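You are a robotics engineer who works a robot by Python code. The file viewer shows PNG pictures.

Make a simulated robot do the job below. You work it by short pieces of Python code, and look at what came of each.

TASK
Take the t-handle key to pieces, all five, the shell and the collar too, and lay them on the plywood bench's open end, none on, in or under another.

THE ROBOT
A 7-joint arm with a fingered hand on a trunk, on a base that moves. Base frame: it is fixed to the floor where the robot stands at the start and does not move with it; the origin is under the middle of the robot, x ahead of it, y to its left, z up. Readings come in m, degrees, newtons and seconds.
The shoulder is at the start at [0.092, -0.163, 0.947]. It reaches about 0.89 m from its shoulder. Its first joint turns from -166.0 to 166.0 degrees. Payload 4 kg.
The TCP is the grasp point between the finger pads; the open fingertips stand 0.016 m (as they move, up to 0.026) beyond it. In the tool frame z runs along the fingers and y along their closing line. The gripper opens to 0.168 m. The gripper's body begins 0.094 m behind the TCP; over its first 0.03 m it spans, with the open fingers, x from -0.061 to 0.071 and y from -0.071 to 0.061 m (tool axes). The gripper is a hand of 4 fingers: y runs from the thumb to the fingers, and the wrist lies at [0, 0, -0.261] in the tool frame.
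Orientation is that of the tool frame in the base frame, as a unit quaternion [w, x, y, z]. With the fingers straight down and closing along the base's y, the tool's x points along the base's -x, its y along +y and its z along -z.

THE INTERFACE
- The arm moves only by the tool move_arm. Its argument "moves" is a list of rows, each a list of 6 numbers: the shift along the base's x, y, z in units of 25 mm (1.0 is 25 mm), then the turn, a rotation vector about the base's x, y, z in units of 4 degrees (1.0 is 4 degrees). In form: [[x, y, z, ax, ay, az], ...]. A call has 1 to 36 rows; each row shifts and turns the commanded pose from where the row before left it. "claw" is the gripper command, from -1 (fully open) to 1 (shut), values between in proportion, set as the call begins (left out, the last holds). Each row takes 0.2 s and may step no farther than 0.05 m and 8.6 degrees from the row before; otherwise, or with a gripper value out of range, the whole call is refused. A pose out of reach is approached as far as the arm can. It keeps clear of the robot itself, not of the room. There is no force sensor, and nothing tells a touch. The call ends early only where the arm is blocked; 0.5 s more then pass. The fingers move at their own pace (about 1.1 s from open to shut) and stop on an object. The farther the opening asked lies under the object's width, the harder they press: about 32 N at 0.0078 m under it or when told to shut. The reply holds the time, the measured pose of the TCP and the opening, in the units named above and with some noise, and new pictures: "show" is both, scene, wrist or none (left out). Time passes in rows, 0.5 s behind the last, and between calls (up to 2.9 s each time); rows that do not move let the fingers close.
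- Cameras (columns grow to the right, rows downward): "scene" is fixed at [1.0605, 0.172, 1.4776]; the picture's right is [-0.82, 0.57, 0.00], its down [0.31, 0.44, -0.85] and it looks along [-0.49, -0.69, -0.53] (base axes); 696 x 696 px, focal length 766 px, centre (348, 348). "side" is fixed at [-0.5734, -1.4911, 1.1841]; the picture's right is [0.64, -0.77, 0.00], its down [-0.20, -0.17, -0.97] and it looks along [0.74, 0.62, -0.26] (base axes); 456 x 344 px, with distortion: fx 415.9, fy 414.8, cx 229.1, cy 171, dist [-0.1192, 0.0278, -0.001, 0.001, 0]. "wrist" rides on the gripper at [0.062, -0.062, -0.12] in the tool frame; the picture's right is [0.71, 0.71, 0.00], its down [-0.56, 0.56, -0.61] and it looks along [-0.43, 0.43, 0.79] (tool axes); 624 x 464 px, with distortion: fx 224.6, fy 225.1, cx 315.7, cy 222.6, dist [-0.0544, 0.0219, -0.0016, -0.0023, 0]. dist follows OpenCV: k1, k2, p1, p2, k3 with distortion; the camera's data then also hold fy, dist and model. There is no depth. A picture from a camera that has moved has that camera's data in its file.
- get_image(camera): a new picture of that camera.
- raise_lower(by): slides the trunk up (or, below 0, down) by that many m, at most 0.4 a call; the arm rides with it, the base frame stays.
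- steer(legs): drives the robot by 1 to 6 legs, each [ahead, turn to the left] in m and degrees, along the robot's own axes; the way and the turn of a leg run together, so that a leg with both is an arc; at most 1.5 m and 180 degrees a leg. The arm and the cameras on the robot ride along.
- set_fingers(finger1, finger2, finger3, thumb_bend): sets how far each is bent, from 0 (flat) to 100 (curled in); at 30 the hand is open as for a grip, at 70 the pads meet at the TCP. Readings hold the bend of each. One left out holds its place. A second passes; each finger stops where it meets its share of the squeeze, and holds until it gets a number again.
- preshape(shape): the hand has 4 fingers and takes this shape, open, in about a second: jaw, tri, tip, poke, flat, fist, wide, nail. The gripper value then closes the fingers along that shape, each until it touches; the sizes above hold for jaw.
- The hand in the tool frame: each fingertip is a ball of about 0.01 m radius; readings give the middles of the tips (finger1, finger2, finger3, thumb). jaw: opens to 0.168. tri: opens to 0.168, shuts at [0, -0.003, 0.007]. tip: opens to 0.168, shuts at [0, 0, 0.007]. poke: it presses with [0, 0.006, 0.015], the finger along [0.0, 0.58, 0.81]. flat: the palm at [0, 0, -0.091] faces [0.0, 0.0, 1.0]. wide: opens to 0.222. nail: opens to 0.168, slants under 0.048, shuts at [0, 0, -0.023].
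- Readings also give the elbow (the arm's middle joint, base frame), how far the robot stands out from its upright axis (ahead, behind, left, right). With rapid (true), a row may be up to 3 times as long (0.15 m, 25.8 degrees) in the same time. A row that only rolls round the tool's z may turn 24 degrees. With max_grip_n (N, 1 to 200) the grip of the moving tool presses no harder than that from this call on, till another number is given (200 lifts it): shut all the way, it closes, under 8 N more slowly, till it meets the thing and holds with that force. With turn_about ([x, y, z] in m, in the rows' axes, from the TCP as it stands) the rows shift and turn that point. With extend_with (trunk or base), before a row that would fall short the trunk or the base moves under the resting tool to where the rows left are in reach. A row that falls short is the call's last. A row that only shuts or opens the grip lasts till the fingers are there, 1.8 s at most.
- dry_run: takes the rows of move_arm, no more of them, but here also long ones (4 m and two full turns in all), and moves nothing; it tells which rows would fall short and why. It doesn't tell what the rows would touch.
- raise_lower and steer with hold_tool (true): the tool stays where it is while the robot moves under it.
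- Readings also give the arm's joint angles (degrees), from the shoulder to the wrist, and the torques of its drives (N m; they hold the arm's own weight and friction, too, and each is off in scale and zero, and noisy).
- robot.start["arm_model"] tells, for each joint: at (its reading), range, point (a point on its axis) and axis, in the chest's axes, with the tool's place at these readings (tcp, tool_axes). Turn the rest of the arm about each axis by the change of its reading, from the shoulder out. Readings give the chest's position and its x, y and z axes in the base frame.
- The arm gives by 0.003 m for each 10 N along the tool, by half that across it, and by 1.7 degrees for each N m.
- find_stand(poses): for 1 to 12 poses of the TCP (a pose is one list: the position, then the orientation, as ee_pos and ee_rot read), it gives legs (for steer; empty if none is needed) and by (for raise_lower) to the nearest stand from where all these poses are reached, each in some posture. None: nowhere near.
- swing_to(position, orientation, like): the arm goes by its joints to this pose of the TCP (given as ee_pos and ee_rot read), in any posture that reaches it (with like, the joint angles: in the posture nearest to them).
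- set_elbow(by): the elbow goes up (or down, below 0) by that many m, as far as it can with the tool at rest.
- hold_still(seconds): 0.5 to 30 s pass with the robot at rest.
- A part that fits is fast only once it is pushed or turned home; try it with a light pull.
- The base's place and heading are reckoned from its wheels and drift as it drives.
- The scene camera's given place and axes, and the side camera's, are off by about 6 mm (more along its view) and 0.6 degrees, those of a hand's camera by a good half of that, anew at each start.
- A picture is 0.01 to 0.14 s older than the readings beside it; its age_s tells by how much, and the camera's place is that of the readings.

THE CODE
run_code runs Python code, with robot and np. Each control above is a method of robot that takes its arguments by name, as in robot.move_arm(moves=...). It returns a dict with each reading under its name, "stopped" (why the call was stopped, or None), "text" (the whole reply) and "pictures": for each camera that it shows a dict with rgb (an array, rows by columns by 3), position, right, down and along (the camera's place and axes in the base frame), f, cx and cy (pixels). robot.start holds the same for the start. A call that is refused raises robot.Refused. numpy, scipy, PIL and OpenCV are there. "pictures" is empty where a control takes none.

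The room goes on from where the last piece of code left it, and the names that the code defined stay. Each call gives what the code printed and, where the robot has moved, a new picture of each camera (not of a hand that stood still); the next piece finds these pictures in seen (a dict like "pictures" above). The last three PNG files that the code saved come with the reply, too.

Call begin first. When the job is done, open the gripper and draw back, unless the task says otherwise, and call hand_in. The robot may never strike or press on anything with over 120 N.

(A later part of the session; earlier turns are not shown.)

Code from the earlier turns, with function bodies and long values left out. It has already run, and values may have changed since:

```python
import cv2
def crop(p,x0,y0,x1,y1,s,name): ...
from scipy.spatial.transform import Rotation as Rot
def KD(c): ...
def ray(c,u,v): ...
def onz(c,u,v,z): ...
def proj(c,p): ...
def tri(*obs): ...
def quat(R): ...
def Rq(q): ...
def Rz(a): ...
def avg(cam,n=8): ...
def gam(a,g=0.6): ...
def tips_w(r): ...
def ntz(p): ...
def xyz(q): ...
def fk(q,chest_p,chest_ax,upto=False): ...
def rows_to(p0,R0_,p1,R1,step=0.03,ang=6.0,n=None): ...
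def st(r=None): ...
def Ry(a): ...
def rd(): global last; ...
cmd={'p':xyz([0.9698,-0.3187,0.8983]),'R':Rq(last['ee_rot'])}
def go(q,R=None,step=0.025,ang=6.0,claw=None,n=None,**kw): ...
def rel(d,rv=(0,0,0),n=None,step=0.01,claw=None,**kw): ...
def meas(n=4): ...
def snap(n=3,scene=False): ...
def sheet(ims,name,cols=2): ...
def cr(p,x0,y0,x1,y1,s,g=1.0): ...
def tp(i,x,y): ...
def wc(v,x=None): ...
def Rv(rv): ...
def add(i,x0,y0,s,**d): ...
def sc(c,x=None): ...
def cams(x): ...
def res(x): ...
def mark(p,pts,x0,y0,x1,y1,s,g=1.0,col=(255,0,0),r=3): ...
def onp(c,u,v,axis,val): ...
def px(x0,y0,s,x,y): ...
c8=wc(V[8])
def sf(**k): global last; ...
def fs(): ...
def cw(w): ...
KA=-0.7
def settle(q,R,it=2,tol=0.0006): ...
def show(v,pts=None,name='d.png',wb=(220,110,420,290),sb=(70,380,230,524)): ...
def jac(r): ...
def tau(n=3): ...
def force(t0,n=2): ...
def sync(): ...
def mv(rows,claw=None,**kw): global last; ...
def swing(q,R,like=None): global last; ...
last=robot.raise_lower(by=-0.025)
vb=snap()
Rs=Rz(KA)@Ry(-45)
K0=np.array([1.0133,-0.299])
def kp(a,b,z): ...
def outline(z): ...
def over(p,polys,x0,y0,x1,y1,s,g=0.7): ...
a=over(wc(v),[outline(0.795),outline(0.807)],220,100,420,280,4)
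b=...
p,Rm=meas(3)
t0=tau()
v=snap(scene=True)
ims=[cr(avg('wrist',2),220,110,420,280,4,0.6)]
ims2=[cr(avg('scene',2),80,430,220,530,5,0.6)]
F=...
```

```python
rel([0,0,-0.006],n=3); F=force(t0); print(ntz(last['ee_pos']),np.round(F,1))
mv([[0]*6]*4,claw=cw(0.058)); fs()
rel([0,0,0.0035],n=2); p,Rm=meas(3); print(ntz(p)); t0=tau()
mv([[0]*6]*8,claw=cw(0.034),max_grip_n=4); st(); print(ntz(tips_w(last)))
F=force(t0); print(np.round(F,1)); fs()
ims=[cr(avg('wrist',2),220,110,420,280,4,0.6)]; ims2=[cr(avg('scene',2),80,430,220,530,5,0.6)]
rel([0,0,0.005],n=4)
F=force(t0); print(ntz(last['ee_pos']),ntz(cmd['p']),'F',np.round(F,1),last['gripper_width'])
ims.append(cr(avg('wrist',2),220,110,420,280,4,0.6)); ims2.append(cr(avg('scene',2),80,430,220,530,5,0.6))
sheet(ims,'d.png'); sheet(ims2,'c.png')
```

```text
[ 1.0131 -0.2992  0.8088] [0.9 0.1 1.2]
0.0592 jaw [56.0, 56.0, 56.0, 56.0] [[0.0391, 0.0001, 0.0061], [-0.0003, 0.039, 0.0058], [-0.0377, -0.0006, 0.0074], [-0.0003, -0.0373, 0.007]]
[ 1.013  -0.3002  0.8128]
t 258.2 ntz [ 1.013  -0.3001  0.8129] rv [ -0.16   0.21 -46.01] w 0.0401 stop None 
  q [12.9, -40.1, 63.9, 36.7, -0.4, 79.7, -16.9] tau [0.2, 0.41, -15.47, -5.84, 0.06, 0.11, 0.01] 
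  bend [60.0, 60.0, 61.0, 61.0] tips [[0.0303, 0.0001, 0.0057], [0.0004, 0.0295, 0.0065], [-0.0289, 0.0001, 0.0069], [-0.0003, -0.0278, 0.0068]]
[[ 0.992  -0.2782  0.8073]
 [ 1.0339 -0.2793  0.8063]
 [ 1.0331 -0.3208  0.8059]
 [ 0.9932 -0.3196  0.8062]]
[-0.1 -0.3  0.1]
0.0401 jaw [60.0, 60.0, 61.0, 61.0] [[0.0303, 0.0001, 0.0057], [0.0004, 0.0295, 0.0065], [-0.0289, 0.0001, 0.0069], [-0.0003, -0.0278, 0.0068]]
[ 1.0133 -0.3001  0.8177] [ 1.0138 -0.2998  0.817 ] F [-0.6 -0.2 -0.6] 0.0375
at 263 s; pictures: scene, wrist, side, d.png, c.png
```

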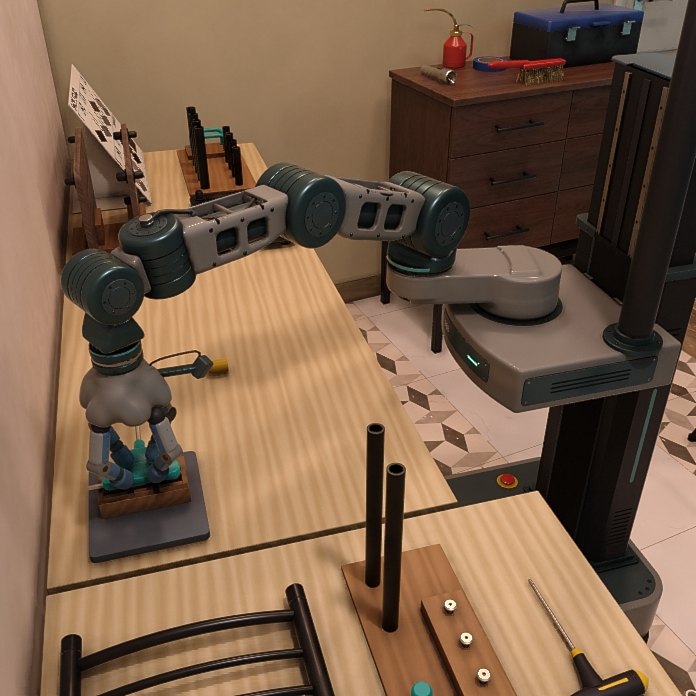

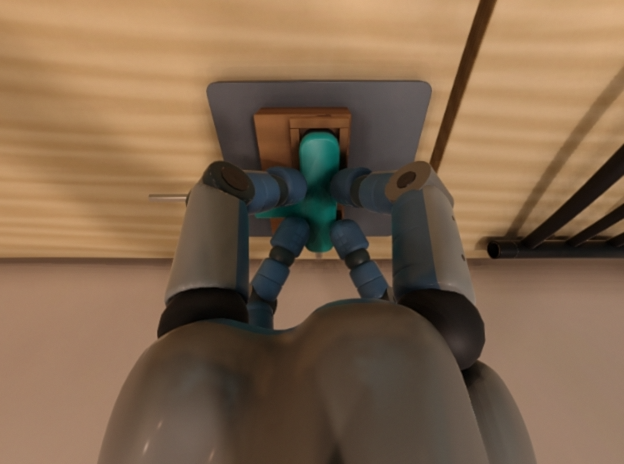

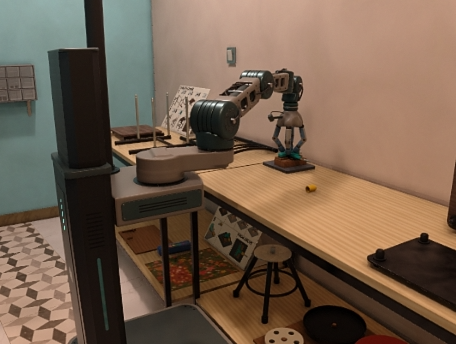

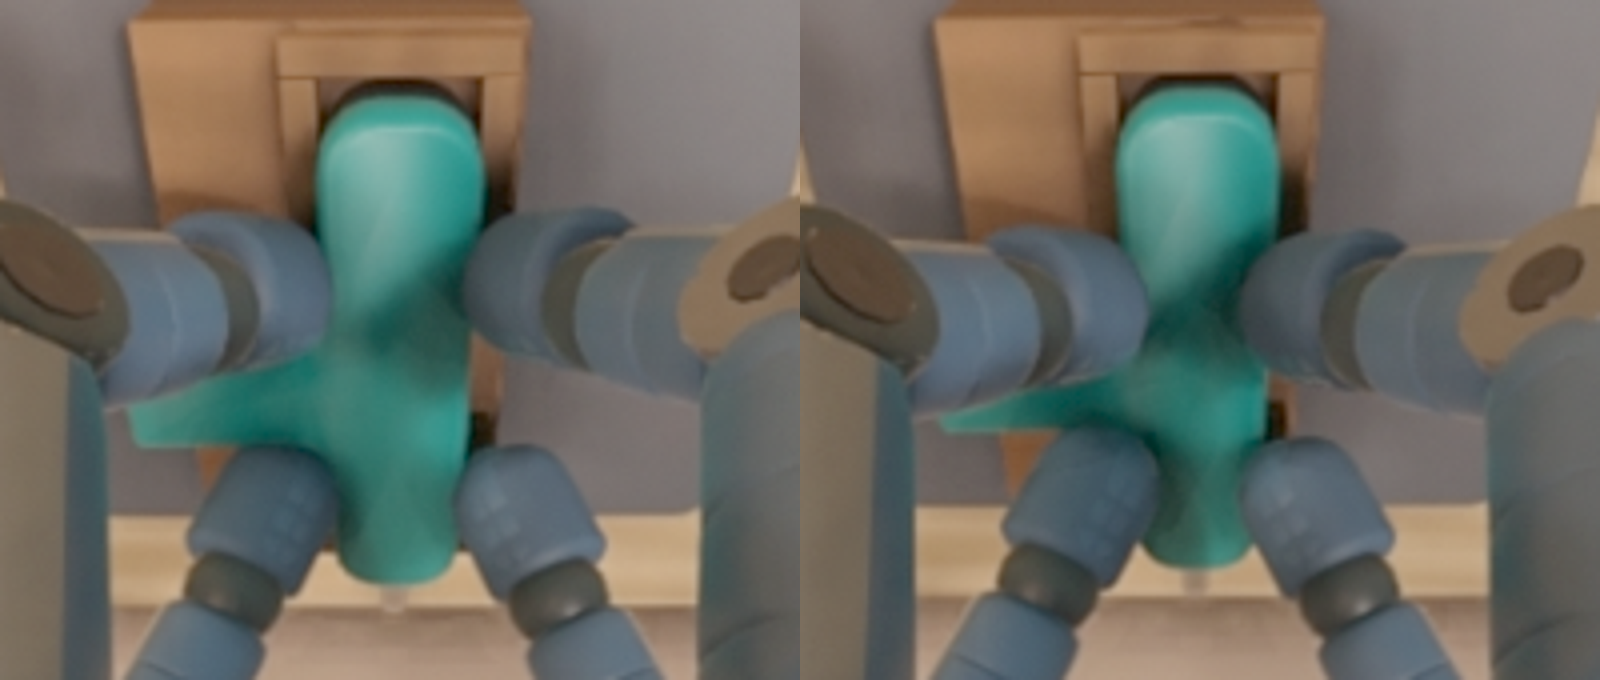

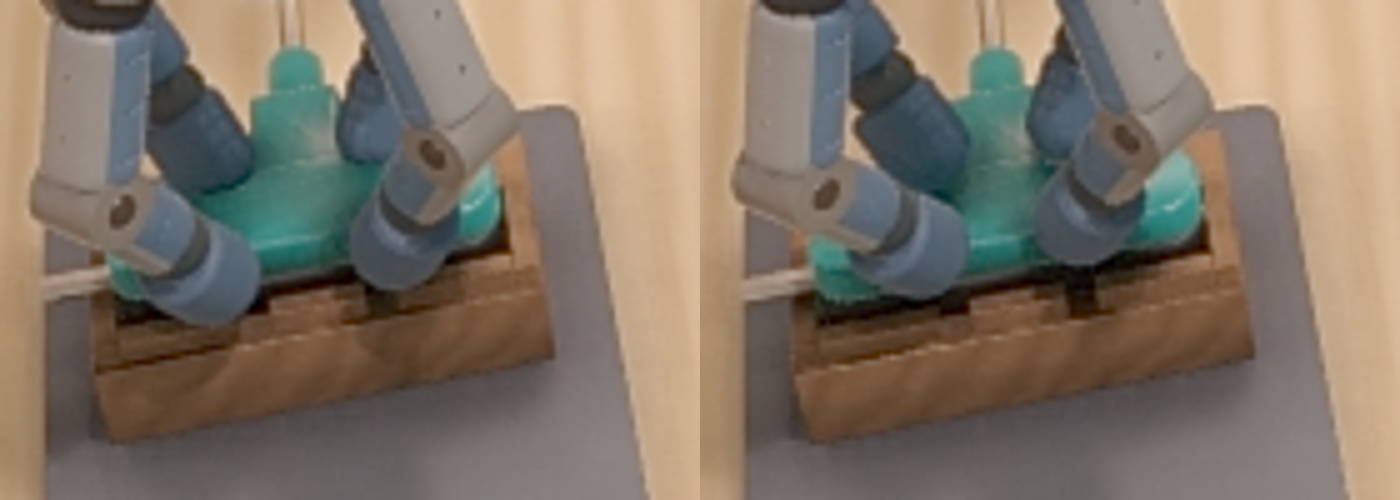

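```python
mv([[0]*6]*4,claw=cw(0.06)); fs()
def zto(z,tol=0.0005,it=6):
    for i in range(it):
        p,Rm=meas(2); e=z-p[2]
        if abs(e)<tol: break
        rel([0,0,np.clip(e*0.7,-0.004,0.004)],n=1)
    print('at',ntz(p),'cmd',ntz(cmd['p']))
rel([0,0,-0.005],n=3); zto(0.8097); t0=tau()
mv([[0]*6]*8,claw=cw(0.034),max_grip_n=6); st(); print(ntz(tips_w(last)))
F=force(t0); print(np.round(F,1)); fs()
ims=[cr(avg('wrist',2),220,110,420,280,4,0.6)]; ims2=[cr(avg('scene',2),80,430,220,530,5,0.6)]
rel([0,0,0.005],n=4)
F=force(t0); print(ntz(last['ee_pos']),ntz(cmd['p']),'F',np.round(F,1),last['gripper_width'])
ims.append(cr(avg('wrist',2),220,110,420,280,4,0.6)); ims2.append(cr(avg('scene',2),80,430,220,530,5,0.6))
sheet(ims,'d.png'); sheet(ims2,'c.png')
```

```text
0.0593 jaw [56.0, 56.0, 56.0, 56.0] [[0.0397, -0.0001, 0.0072], [0.0007, 0.0387, 0.0067], [-0.0386, -0.0006, 0.007], [-0.001, -0.0391, 0.0067]]
at [ 1.0134 -0.301   0.8098] cmd [ 1.0138 -0.2998  0.81  ]
t 277.2 ntz [ 1.0133 -0.2997  0.808 ] rv [ -0.16   0.21 -46.01] w 0.0459 stop None 
  q [13.0, -40.2, 64.0, 37.1, -0.5, 79.1, -16.8] tau [0.01, 0.05, -16.25, -6.43, 0.01, 0.08, 0.01] 
  bend [61.0, 61.0, 61.0, 59.0] tips [[0.0294, 0.0002, 0.0055], [-0.0003, 0.0299, 0.0063], [-0.0287, -0.0001, 0.005], [0.0002, -0.0287, 0.0046]]
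[[ 0.993  -0.2785  0.8026]
 [ 1.035  -0.2792  0.8016]
 [ 1.0331 -0.3205  0.8029]
 [ 0.9925 -0.3195  0.8035]]
[0.  0.1 0.9]
0.0464 jaw [61.0, 61.0, 61.0, 59.0] [[0.0294, 0.0002, 0.0055], [-0.0003, 0.0299, 0.0063], [-0.0287, -0.0001, 0.005], [0.0002, -0.0287, 0.0046]]
[ 1.0135 -0.3008  0.8133] [ 1.0138 -0.2998  0.815 ] F [-0.3 -0.1  1.2] 0.0455
at 281 s; pictures: scene, wrist, side, d.png, c.png
```

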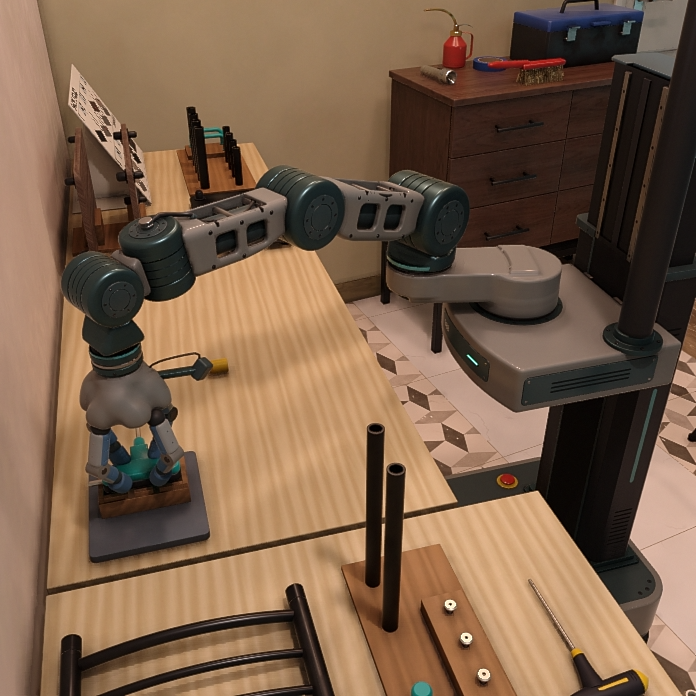

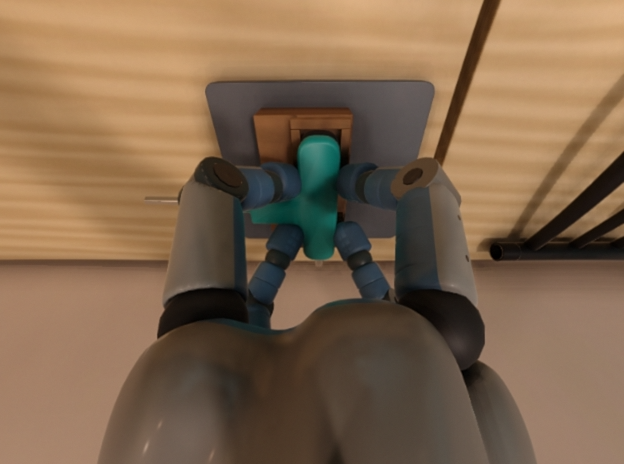

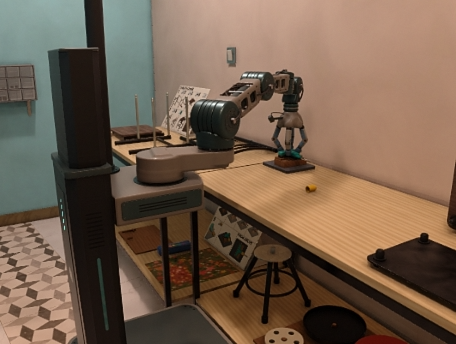

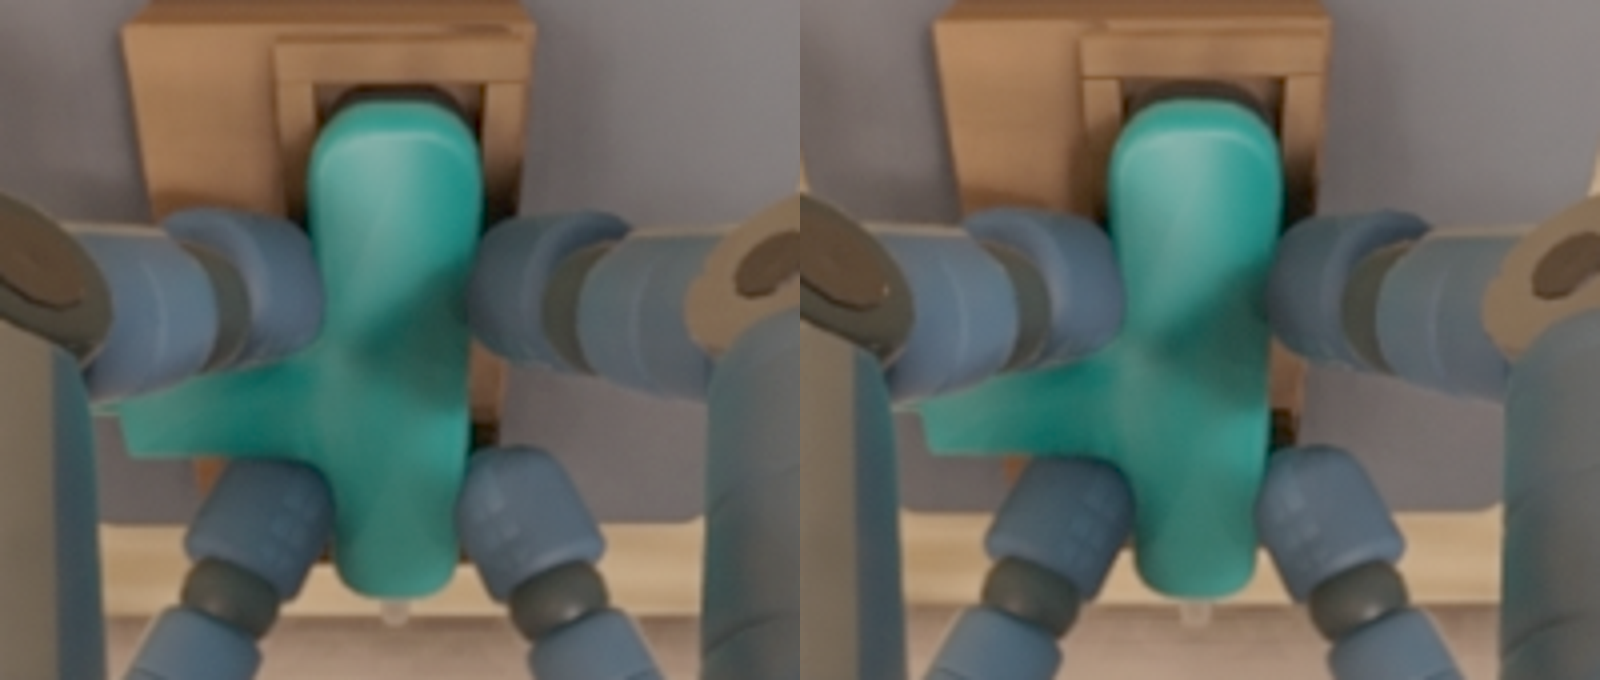

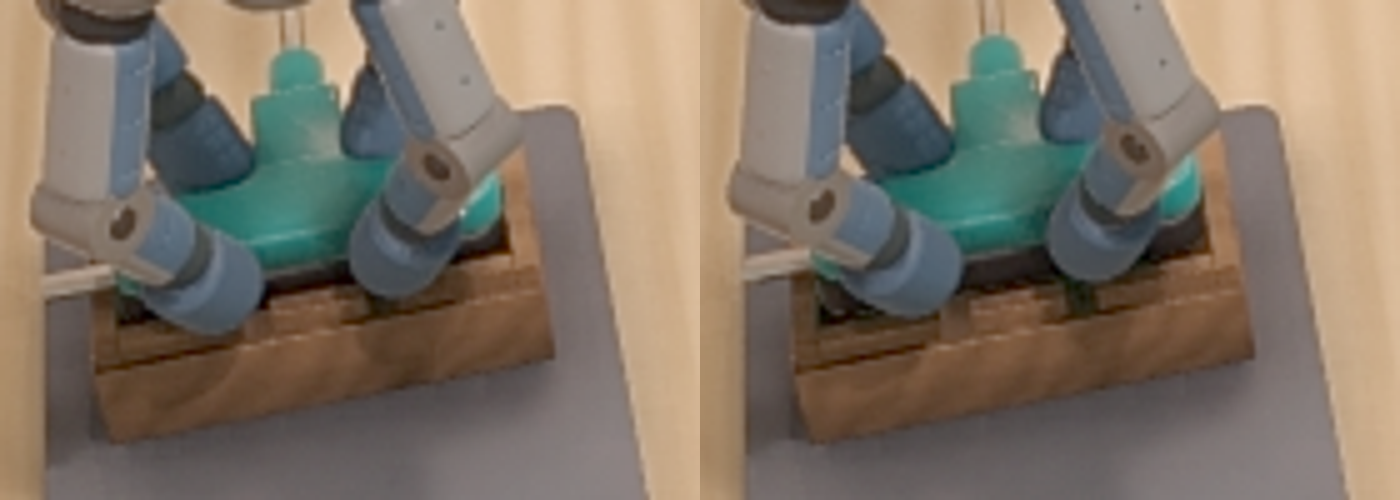

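```python
rel([0,0,-0.005],n=4); F=force(t0); print(ntz(last['ee_pos']),np.round(F,1))
mv([[0]*6]*5,max_grip_n=16); F=force(t0); print(ntz(last['ee_pos']),np.round(F,1)); fs()
for i in range(6):
    rel([0,0,-0.0015],n=1); F=force(t0); print(ntz(last['ee_pos']),ntz(cmd['p'])[2],np.round(F,1),last['fingertips'][0],last['gripper_width'])
    if F[2]<-11: break
ims=[cr(avg('wrist',2),130,110,420,280,2.75,0.6)]; ims2=[cr(avg('scene',2),80,430,220,530,5,0.6)]
for i in range(10):
    rel([0,0,0.002],n=1); F=force(t0); print(ntz(last['ee_pos']),ntz(cmd['p'])[2],np.round(F,1),last['fingertips'][0],last['gripper_width'])
    if F[2]>12 or last['ee_pos'][2]>0.811: break
ims.append(cr(avg('wrist',2),130,110,420,280,2.75,0.6)); ims2.append(cr(avg('scene',2),80,430,220,530,5,0.6))
sheet(ims,'d.png'); sheet(ims2,'c.png')
```

```text
[ 1.0117 -0.3003  0.8098] [-2.4 -1.4  1. ]
[ 1.0128 -0.2999  0.8089] [-2.1 -1.9  2. ]
0.0447 jaw [62.0, 61.0, 62.0, 60.0] [[0.0273, -0.0005, 0.0055], [-0.0003, 0.0285, 0.0054], [-0.0271, 0.0003, 0.0048], [0.0001, -0.0283, 0.0041]]
[ 1.0127 -0.3004  0.8088] 0.8085399999999998 [ 0.3 -0.  -0. ] [0.0273, -0.0005, 0.0055] 0.0448
[ 1.0126 -0.3006  0.8076] 0.8070399999999999 [-0.2 -0.3 -1.2] [0.0273, -0.0005, 0.0055] 0.045
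[ 1.0126 -0.3005  0.8072] 0.8055399999999999 [ 0.  -0.2 -3.3] [0.0273, -0.0005, 0.0055] 0.0449
[ 1.0124 -0.3006  0.8068] 0.80404 [ 2.2  0.4 -5.6] [0.0273, -0.0005, 0.0055] 0.045
[ 1.0124 -0.3006  0.8066] 0.80254 [ 1.1  0.6 -8.5] [0.0273, -0.0005, 0.0055] 0.045
[ 1.0126 -0.3006  0.8064] 0.8010400000000001 [ 2.1 -0.4 -9.9] [0.0273, -0.0005, 0.0055] 0.0454
[ 1.0126 -0.3007  0.8065] 0.8030400000000001 [ 1.8 -0.9 -7.4] [0.0273, -0.0005, 0.0055] 0.0454
[ 1.0127 -0.3007  0.8066] 0.8050400000000001 [ 1.2 -1.2 -4.2] [0.0273, -0.0005, 0.0055] 0.0457
[ 1.0126 -0.3006  0.8069] 0.8070400000000001 [ 0.1 -0.  -1.3] [0.0273, -0.0005, 0.0055] 0.0455
[ 1.0135 -0.2991  0.8087] 0.8090400000000001 [0.  0.2 0.9] [0.0273, -0.0005, 0.0055] 0.0454
[ 1.0139 -0.2997  0.8097] 0.8110400000000001 [-0.1  0.3  0.8] [0.0273, -0.0005, 0.0055] 0.0446
[ 1.0132 -0.2987  0.8119] 0.8130400000000001 [ 0.  -0.   1.1] [0.0273, -0.0005, 0.0055] 0.0452
at 311 s; pictures: scene, wrist, side, d.png, c.png
```

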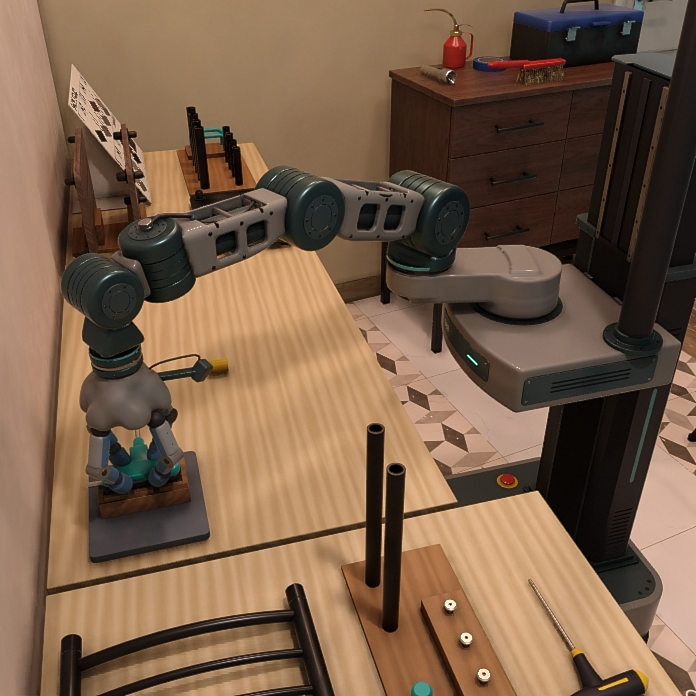

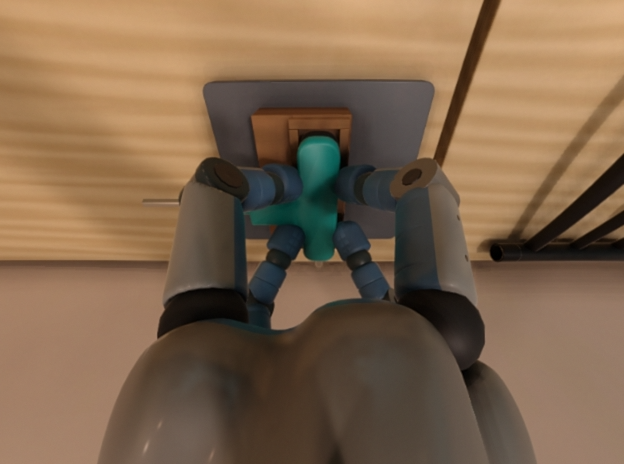

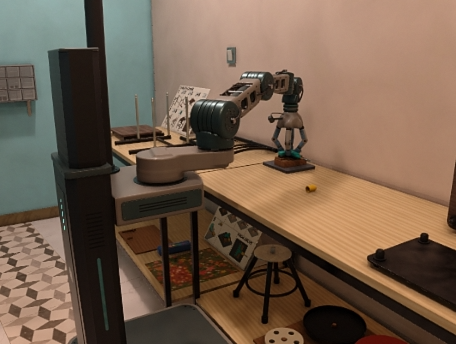

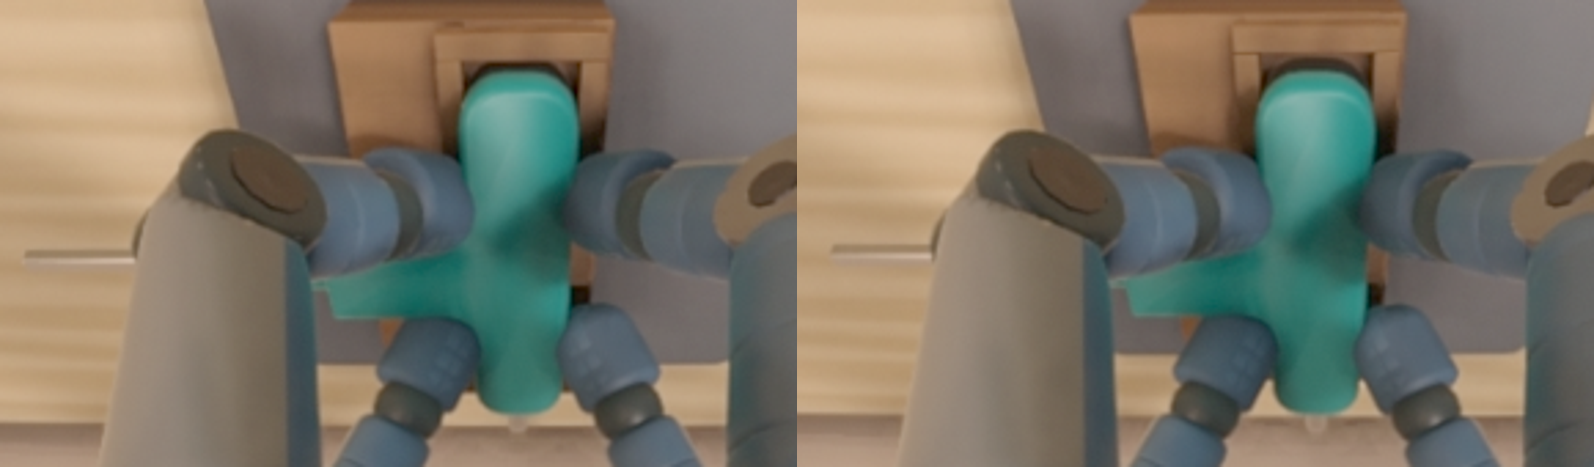

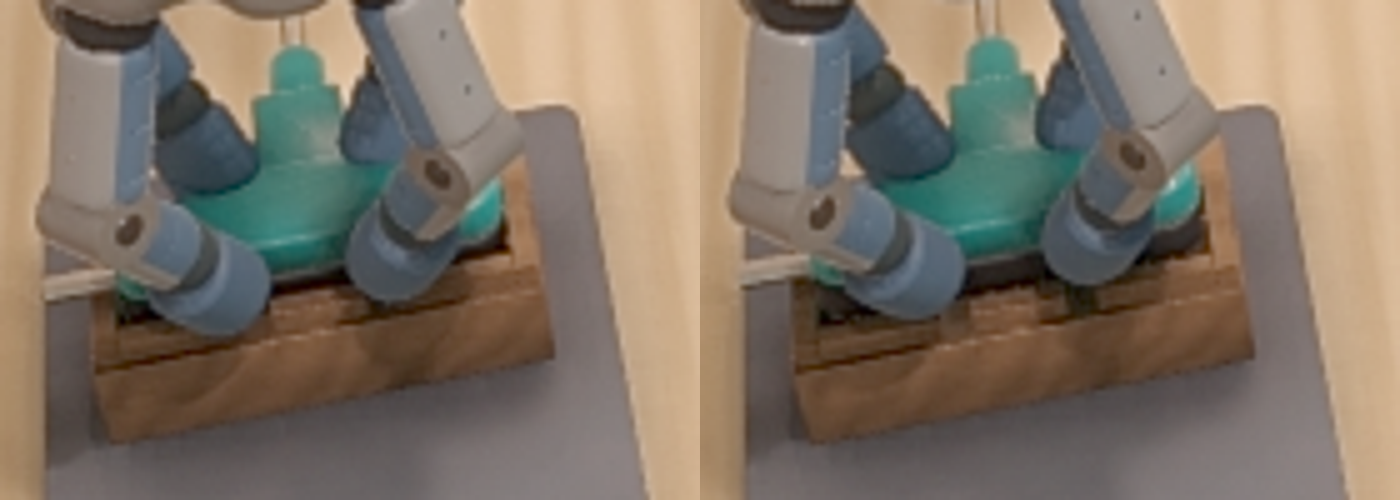

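```python
def wrench(t0,n=2):
    d=tau(n)-t0; J=jac(last); w=np.array([1,1,0.6,0.8,3,3,5])
    A=np.vstack([J.T*w[:,None],np.hstack([np.zeros((3,3)),np.diag([3,3,0.01])])]); b=np.r_[d*w,0,0,0]
    x=np.linalg.lstsq(A,b,rcond=None)[0]; return np.r_[ntz(x[:3]),ntz(x[3:])]
def yaw(): return round(float(np.degrees(Rot.from_matrix(Rq(last['ee_rot'])@Rs.T).as_rotvec()[2])),2)
def rep(): 
    Wr=wrench(t0); print(ntz(last['ee_pos']),'cz',round(ntz(cmd['p'])[2],4),'yaw',yaw(),'W',np.round(Wr,2),'t7',last['joint torques'][6],last['gripper_width']); return Wr
rel([0,0,-0.0058],n=3); rep()
mv([[0]*6]*4,max_grip_n=22); rep(); fs()
for i in range(8):
    rel([0,0,0],[0,0,1.0],n=1); Wr=rep()
    if abs(last['joint torques'][6])>0.5: break
fs()
sheet([cr(avg('wrist',2),130,90,420,280,3,0.6)],'d.png',1); sheet([cr(avg('scene',2),80,430,220,570,5,0.6)],'c.png',1)
```

```text
[ 1.0141 -0.2998  0.8071] cz 0.8072 yaw -0.25 W [-0.52  0.05 -0.39 -0.01 -0.   -0.03] t7 0.01 0.0452
[ 1.0141 -0.2998  0.8069] cz 0.8072 yaw -0.31 W [-0.09  0.23 -0.06  0.   -0.   -0.  ] t7 0.0 0.0456
0.0456 jaw [62.0, 62.0, 62.0, 60.0] [[0.026, 0.0008, 0.0042], [-0.0003, 0.0285, 0.0054], [-0.0271, 0.0003, 0.0048], [-0.0001, -0.0273, 0.0039]]
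[ 1.0148 -0.2995  0.8069] cz 0.8072 yaw 0.52 W [ 1.16 -0.78 -0.17 -0.    0.    0.12] t7 -0.14 0.0456
[ 1.0147 -0.2995  0.8069] cz 0.8072 yaw 1.25 W [ 0.85 -0.91 -0.05 -0.01 -0.01  0.49] t7 -0.52 0.0456
0.0456 jaw [62.0, 62.0, 62.0, 60.0] [[0.026, 0.0008, 0.0042], [-0.0003, 0.0285, 0.0054], [-0.0271, 0.0003, 0.0048], [-0.0001, -0.0273, 0.0039]]
at 320 s; pictures: scene, wrist, side, d.png, c.png
```

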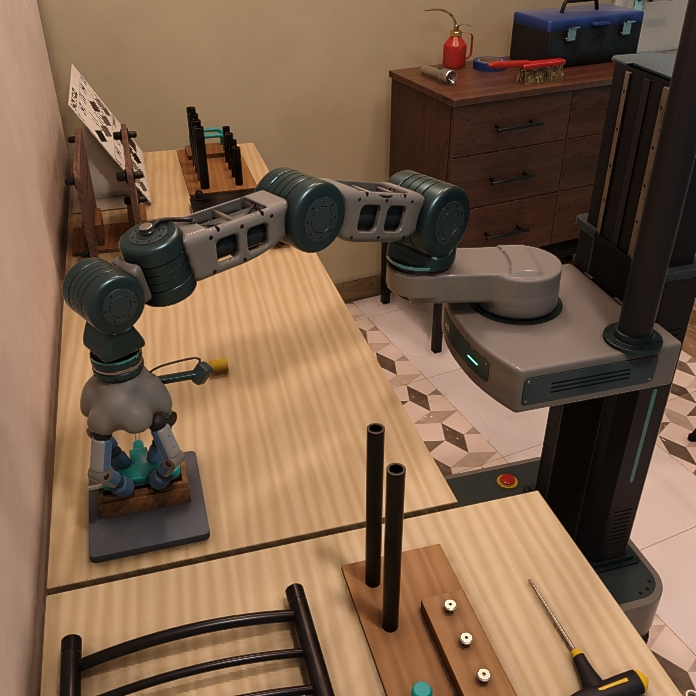

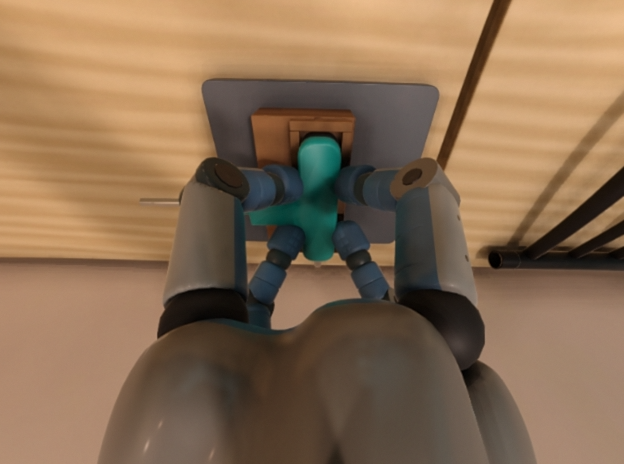

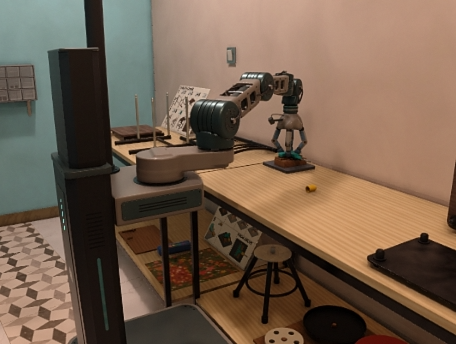

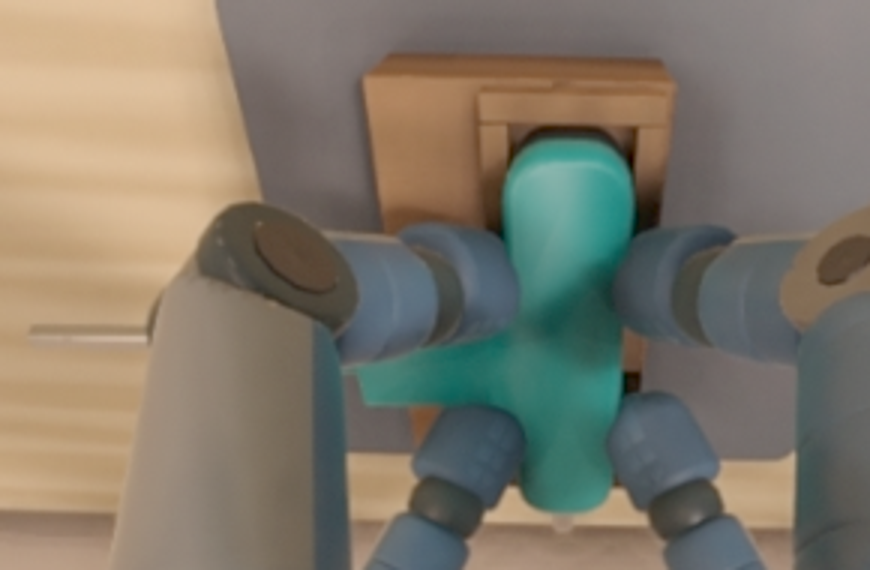

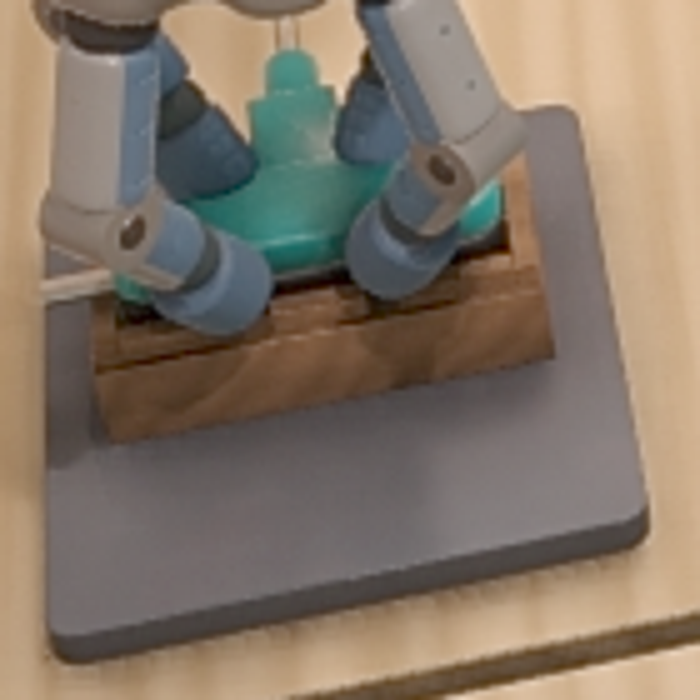

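```python
for i in range(7):
    rel([0,0,0.0013],n=1); Wr=rep()
    if last['ee_pos'][2]>0.8105 or Wr[2]>14: break
fs()
sheet([cr(avg('wrist',2),130,90,420,280,3,0.6)],'d.png',1); sheet([cr(avg('scene',2),80,430,220,570,5,0.6)],'c.png',1)
```

```text
[ 1.0146 -0.2996  0.8072] cz 0.8085 yaw 1.25 W [-0.93 -2.21  1.48  0.    0.01  0.48] t7 -0.49 0.0452
[ 1.0139 -0.3002  0.8075] cz 0.8098 yaw 1.25 W [ 1.21 -0.09  3.19 -0.    0.    0.49] t7 -0.54 0.0453
[ 1.014  -0.3008  0.8087] cz 0.8111 yaw 1.25 W [1.73 0.59 4.1  0.01 0.   0.47] t7 -0.48 0.0452
[ 1.0151 -0.3004  0.8101] cz 0.8124 yaw 1.25 W [ 0.59 -1.63  4.18  0.01  0.01  0.44] t7 -0.44 0.0453
[ 1.0132 -0.3002  0.812 ] cz 0.8137 yaw 1.19 W [ 0.65 -2.25  4.03 -0.02  0.    0.46] t7 -0.52 0.0451
0.0451 jaw [62.0, 62.0, 62.0, 60.0] [[0.0278, 0.0002, 0.0058], [-0.0003, 0.0285, 0.0054], [-0.0271, 0.0003, 0.0048], [-0.0002, -0.0269, 0.0051]]
at 331 s; pictures: scene, wrist, side, d.png, c.png
```

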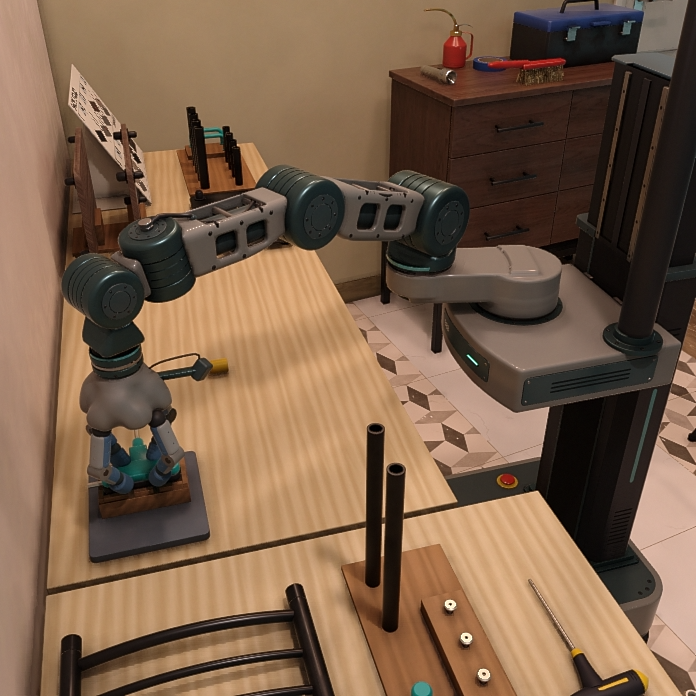

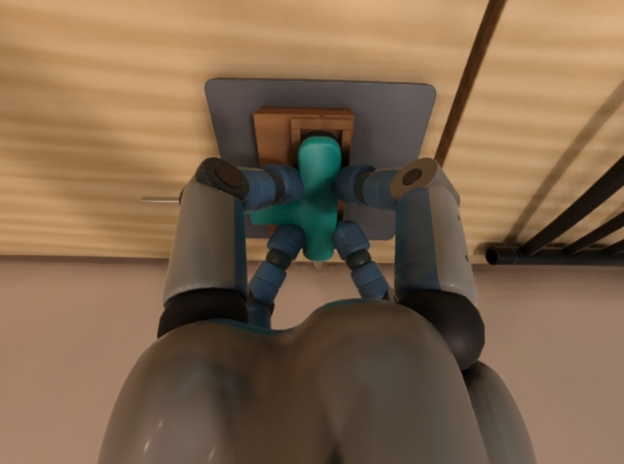

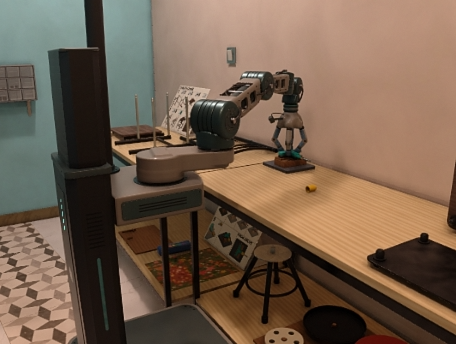

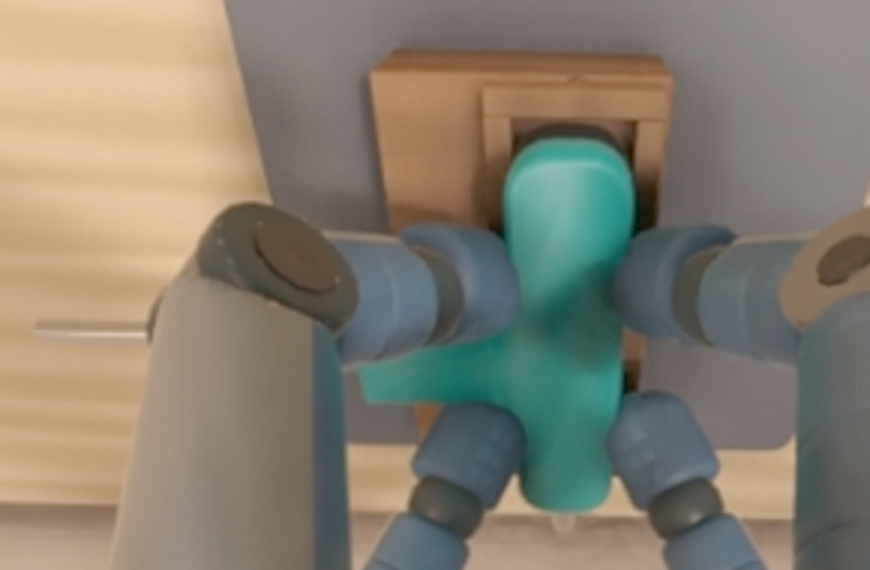

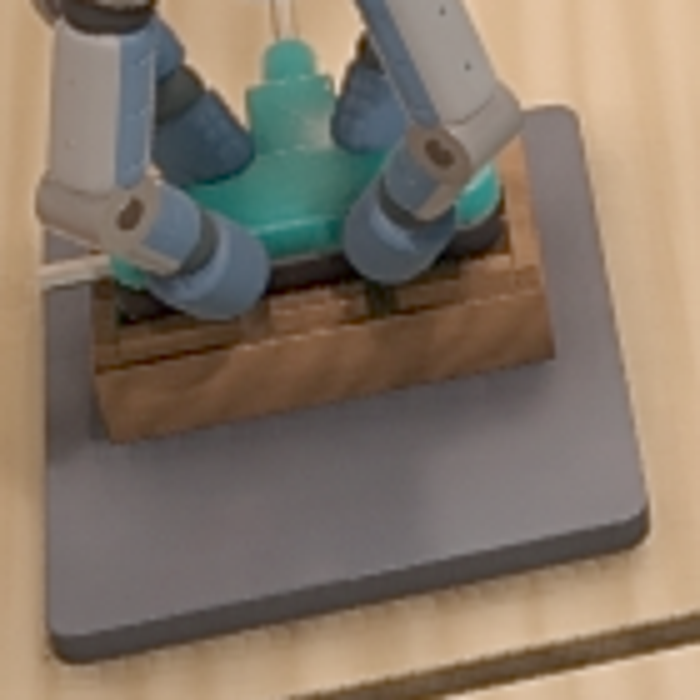

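```python
rel([0,0,0],[0,0,-1.5],n=2)
rel([0,0,-0.0065],n=3); rep()
for i in range(8):
    rel([0,0,0],[0,0,1.0],n=1); Wr=rep()
    if abs(Wr[5])>0.95: break
fs()
ims2=[cr(avg('scene',2),80,430,220,570,5,0.6)]; ims=[cr(avg('wrist',2),130,90,420,280,2.75,0.6)]
fmax=0
for i in range(9):
    rel([0,0,0.0013],n=1); Wr=rep()
    if last['ee_pos'][2]>0.8100 or Wr[2]>16 or Wr[2]<fmax-3: break
    fmax=max(fmax,Wr[2])
fs()
ims2.append(cr(avg('scene',2),80,430,220,570,5,0.6)); ims.append(cr(avg('wrist',2),130,90,420,280,2.75,0.6))
sheet(ims,'d.png'); sheet(ims2,'c.png')
```

```text
[ 1.0137 -0.3005  0.8063] cz 0.8072 yaw 0.26 W [ 0.62 -0.04 -0.56  0.    0.    0.03] t7 -0.04 0.0456
[ 1.0136 -0.3003  0.8064] cz 0.8072 yaw 0.83 W [ 0.22 -0.59 -0.42 -0.03  0.    0.26] t7 -0.3 0.0455
[ 1.0136 -0.3003  0.8064] cz 0.8072 yaw 1.34 W [ 0.86 -0.29 -0.7   0.01 -0.01  0.6 ] t7 -0.63 0.0456
[ 1.0137 -0.2995  0.807 ] cz 0.8072 yaw 2.43 W [ 1.44 -0.41 -0.86  0.01 -0.    0.49] t7 -0.5 0.045
[ 1.0137 -0.2995  0.8071] cz 0.8072 yaw 3.0 W [ 2.27 -1.97 -0.9  -0.02  0.    0.72] t7 -0.73 0.0455
[ 1.0136 -0.2994  0.8073] cz 0.8072 yaw 3.66 W [ 2.69 -2.53 -0.7  -0.01 -0.    1.05] t7 -1.09 0.0447
0.0447 jaw [62.0, 62.0, 62.0, 60.0] [[0.0284, 0.0008, 0.0054], [0.0003, 0.0277, 0.0049], [-0.0271, 0.0003, 0.0048], [0.0004, -0.0268, 0.0051]]
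[ 1.0133 -0.2994  0.8075] cz 0.8085 yaw 3.76 W [ 2.42 -2.52  0.84 -0.02  0.    1.03] t7 -1.05 0.045
[ 1.0134 -0.2993  0.8079] cz 0.8098 yaw 4.02 W [ 2.21 -2.54  1.83 -0.02  0.    0.93] t7 -0.96 0.045
[ 1.0144 -0.2978  0.8102] cz 0.8111 yaw 5.35 W [-0.17 -2.64  1.05 -0.02  0.01  0.05] t7 -0.07 0.0451
0.0451 jaw [62.0, 62.0, 62.0, 60.0] [[0.0266, -0.0004, 0.004], [-0.0003, 0.0286, 0.0053], [-0.0271, 0.0003, 0.0048], [0.0004, -0.0268, 0.0051]]
at 349 s; pictures: scene, wrist, side, d.png, c.png
```

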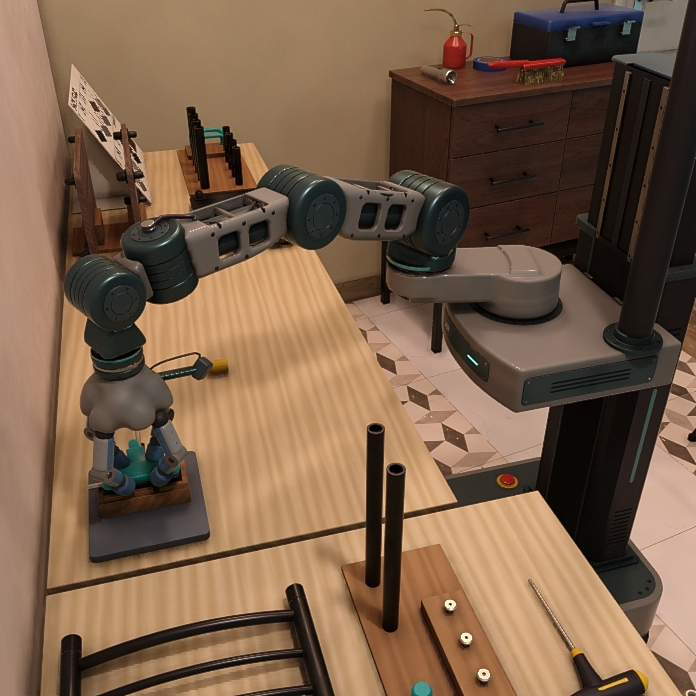

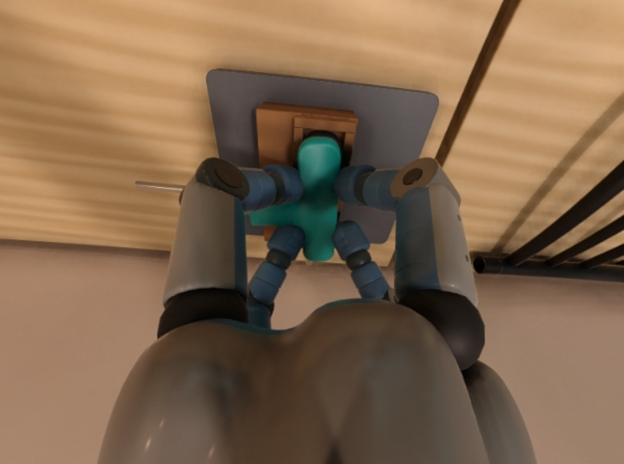

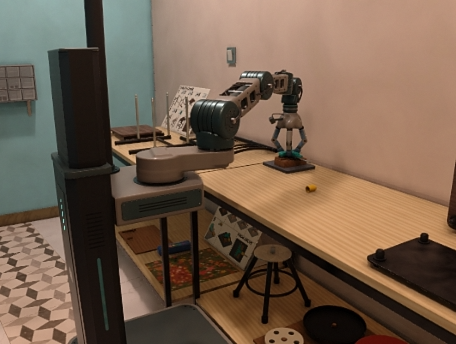

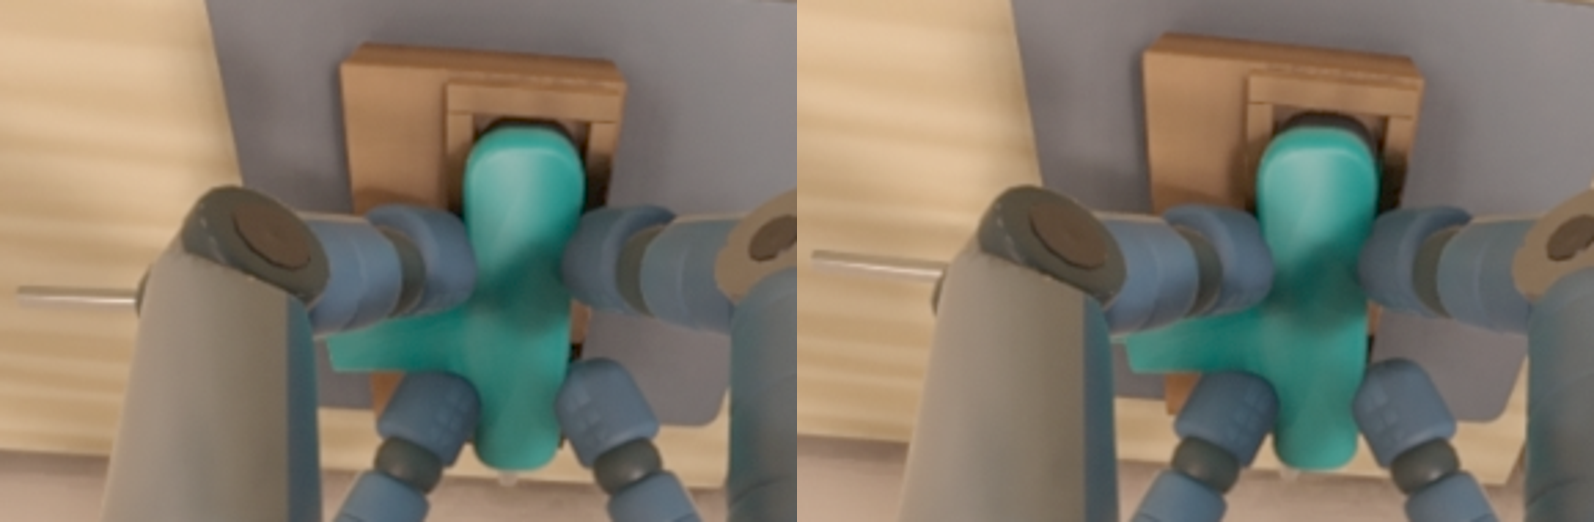

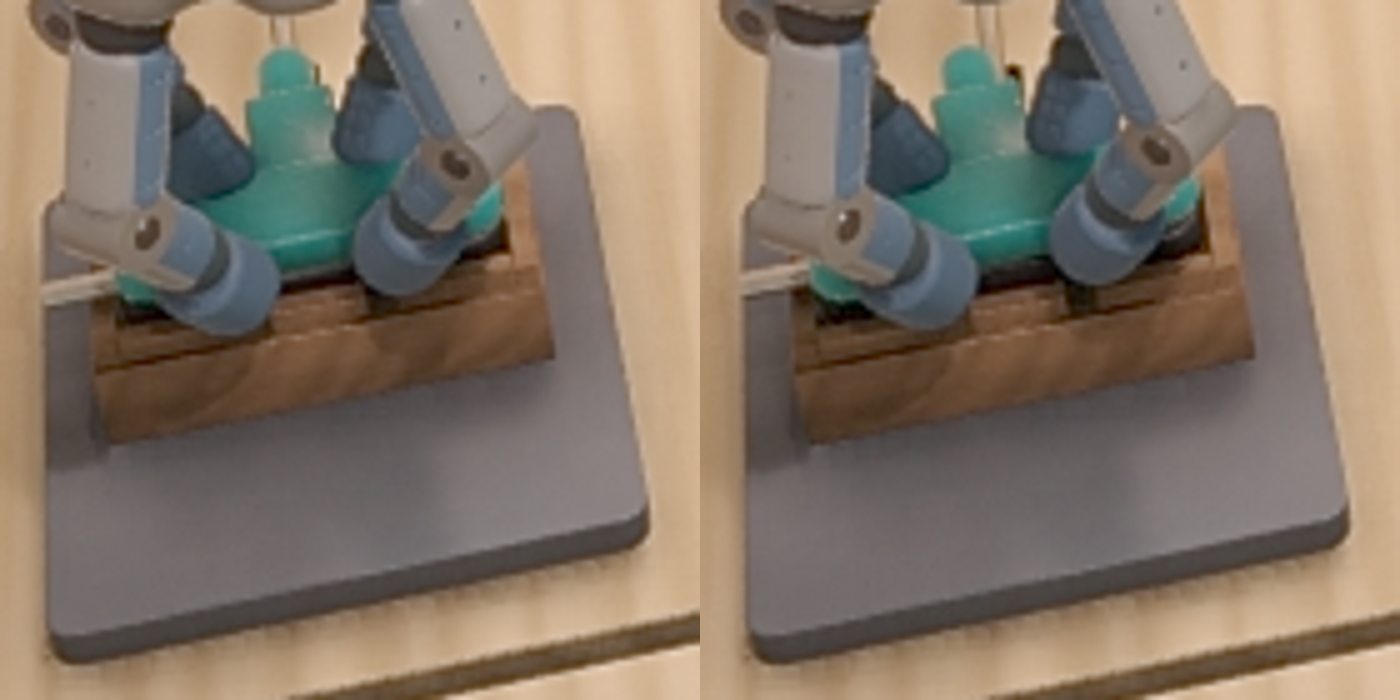

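```python
ims=[];ims2=[]
for d,a in [(0.002,-1),(0.002,-1),(0.003,0),(0.004,0)]:
    rel([0,0,d],[0,0,a],n=2); Wr=rep()
    ims2.append(cr(avg('scene',2),80,400,220,530,5,0.6)); ims.append(cr(avg('wrist',2),130,90,420,280,2.75,0.6))
    if Wr[2]>5: break
sheet(ims,'d.png'); sheet(ims2,'c.png')
```

```text
[ 1.0142 -0.3008  0.8132] cz 0.8131 yaw 4.27 W [-0.69 -2.25  0.94 -0.02  0.01  0.04] t7 -0.06 0.0454
[ 1.0137 -0.2996  0.8133] cz 0.8151 yaw 3.51 W [-0.02 -0.26  0.31 -0.01  0.    0.01] t7 -0.03 0.0453
[ 1.0144 -0.299   0.8182] cz 0.8181 yaw 3.51 W [ 0.03  0.18  0.5  -0.   -0.   -0.  ] t7 0.0 0.0454
[ 1.0148 -0.3002  0.8208] cz 0.8221 yaw 3.51 W [ 0.09  0.25  0.11 -0.    0.   -0.02] t7 0.0 0.0453
at 358 s; pictures: scene, wrist, side, d.png, c.png
```

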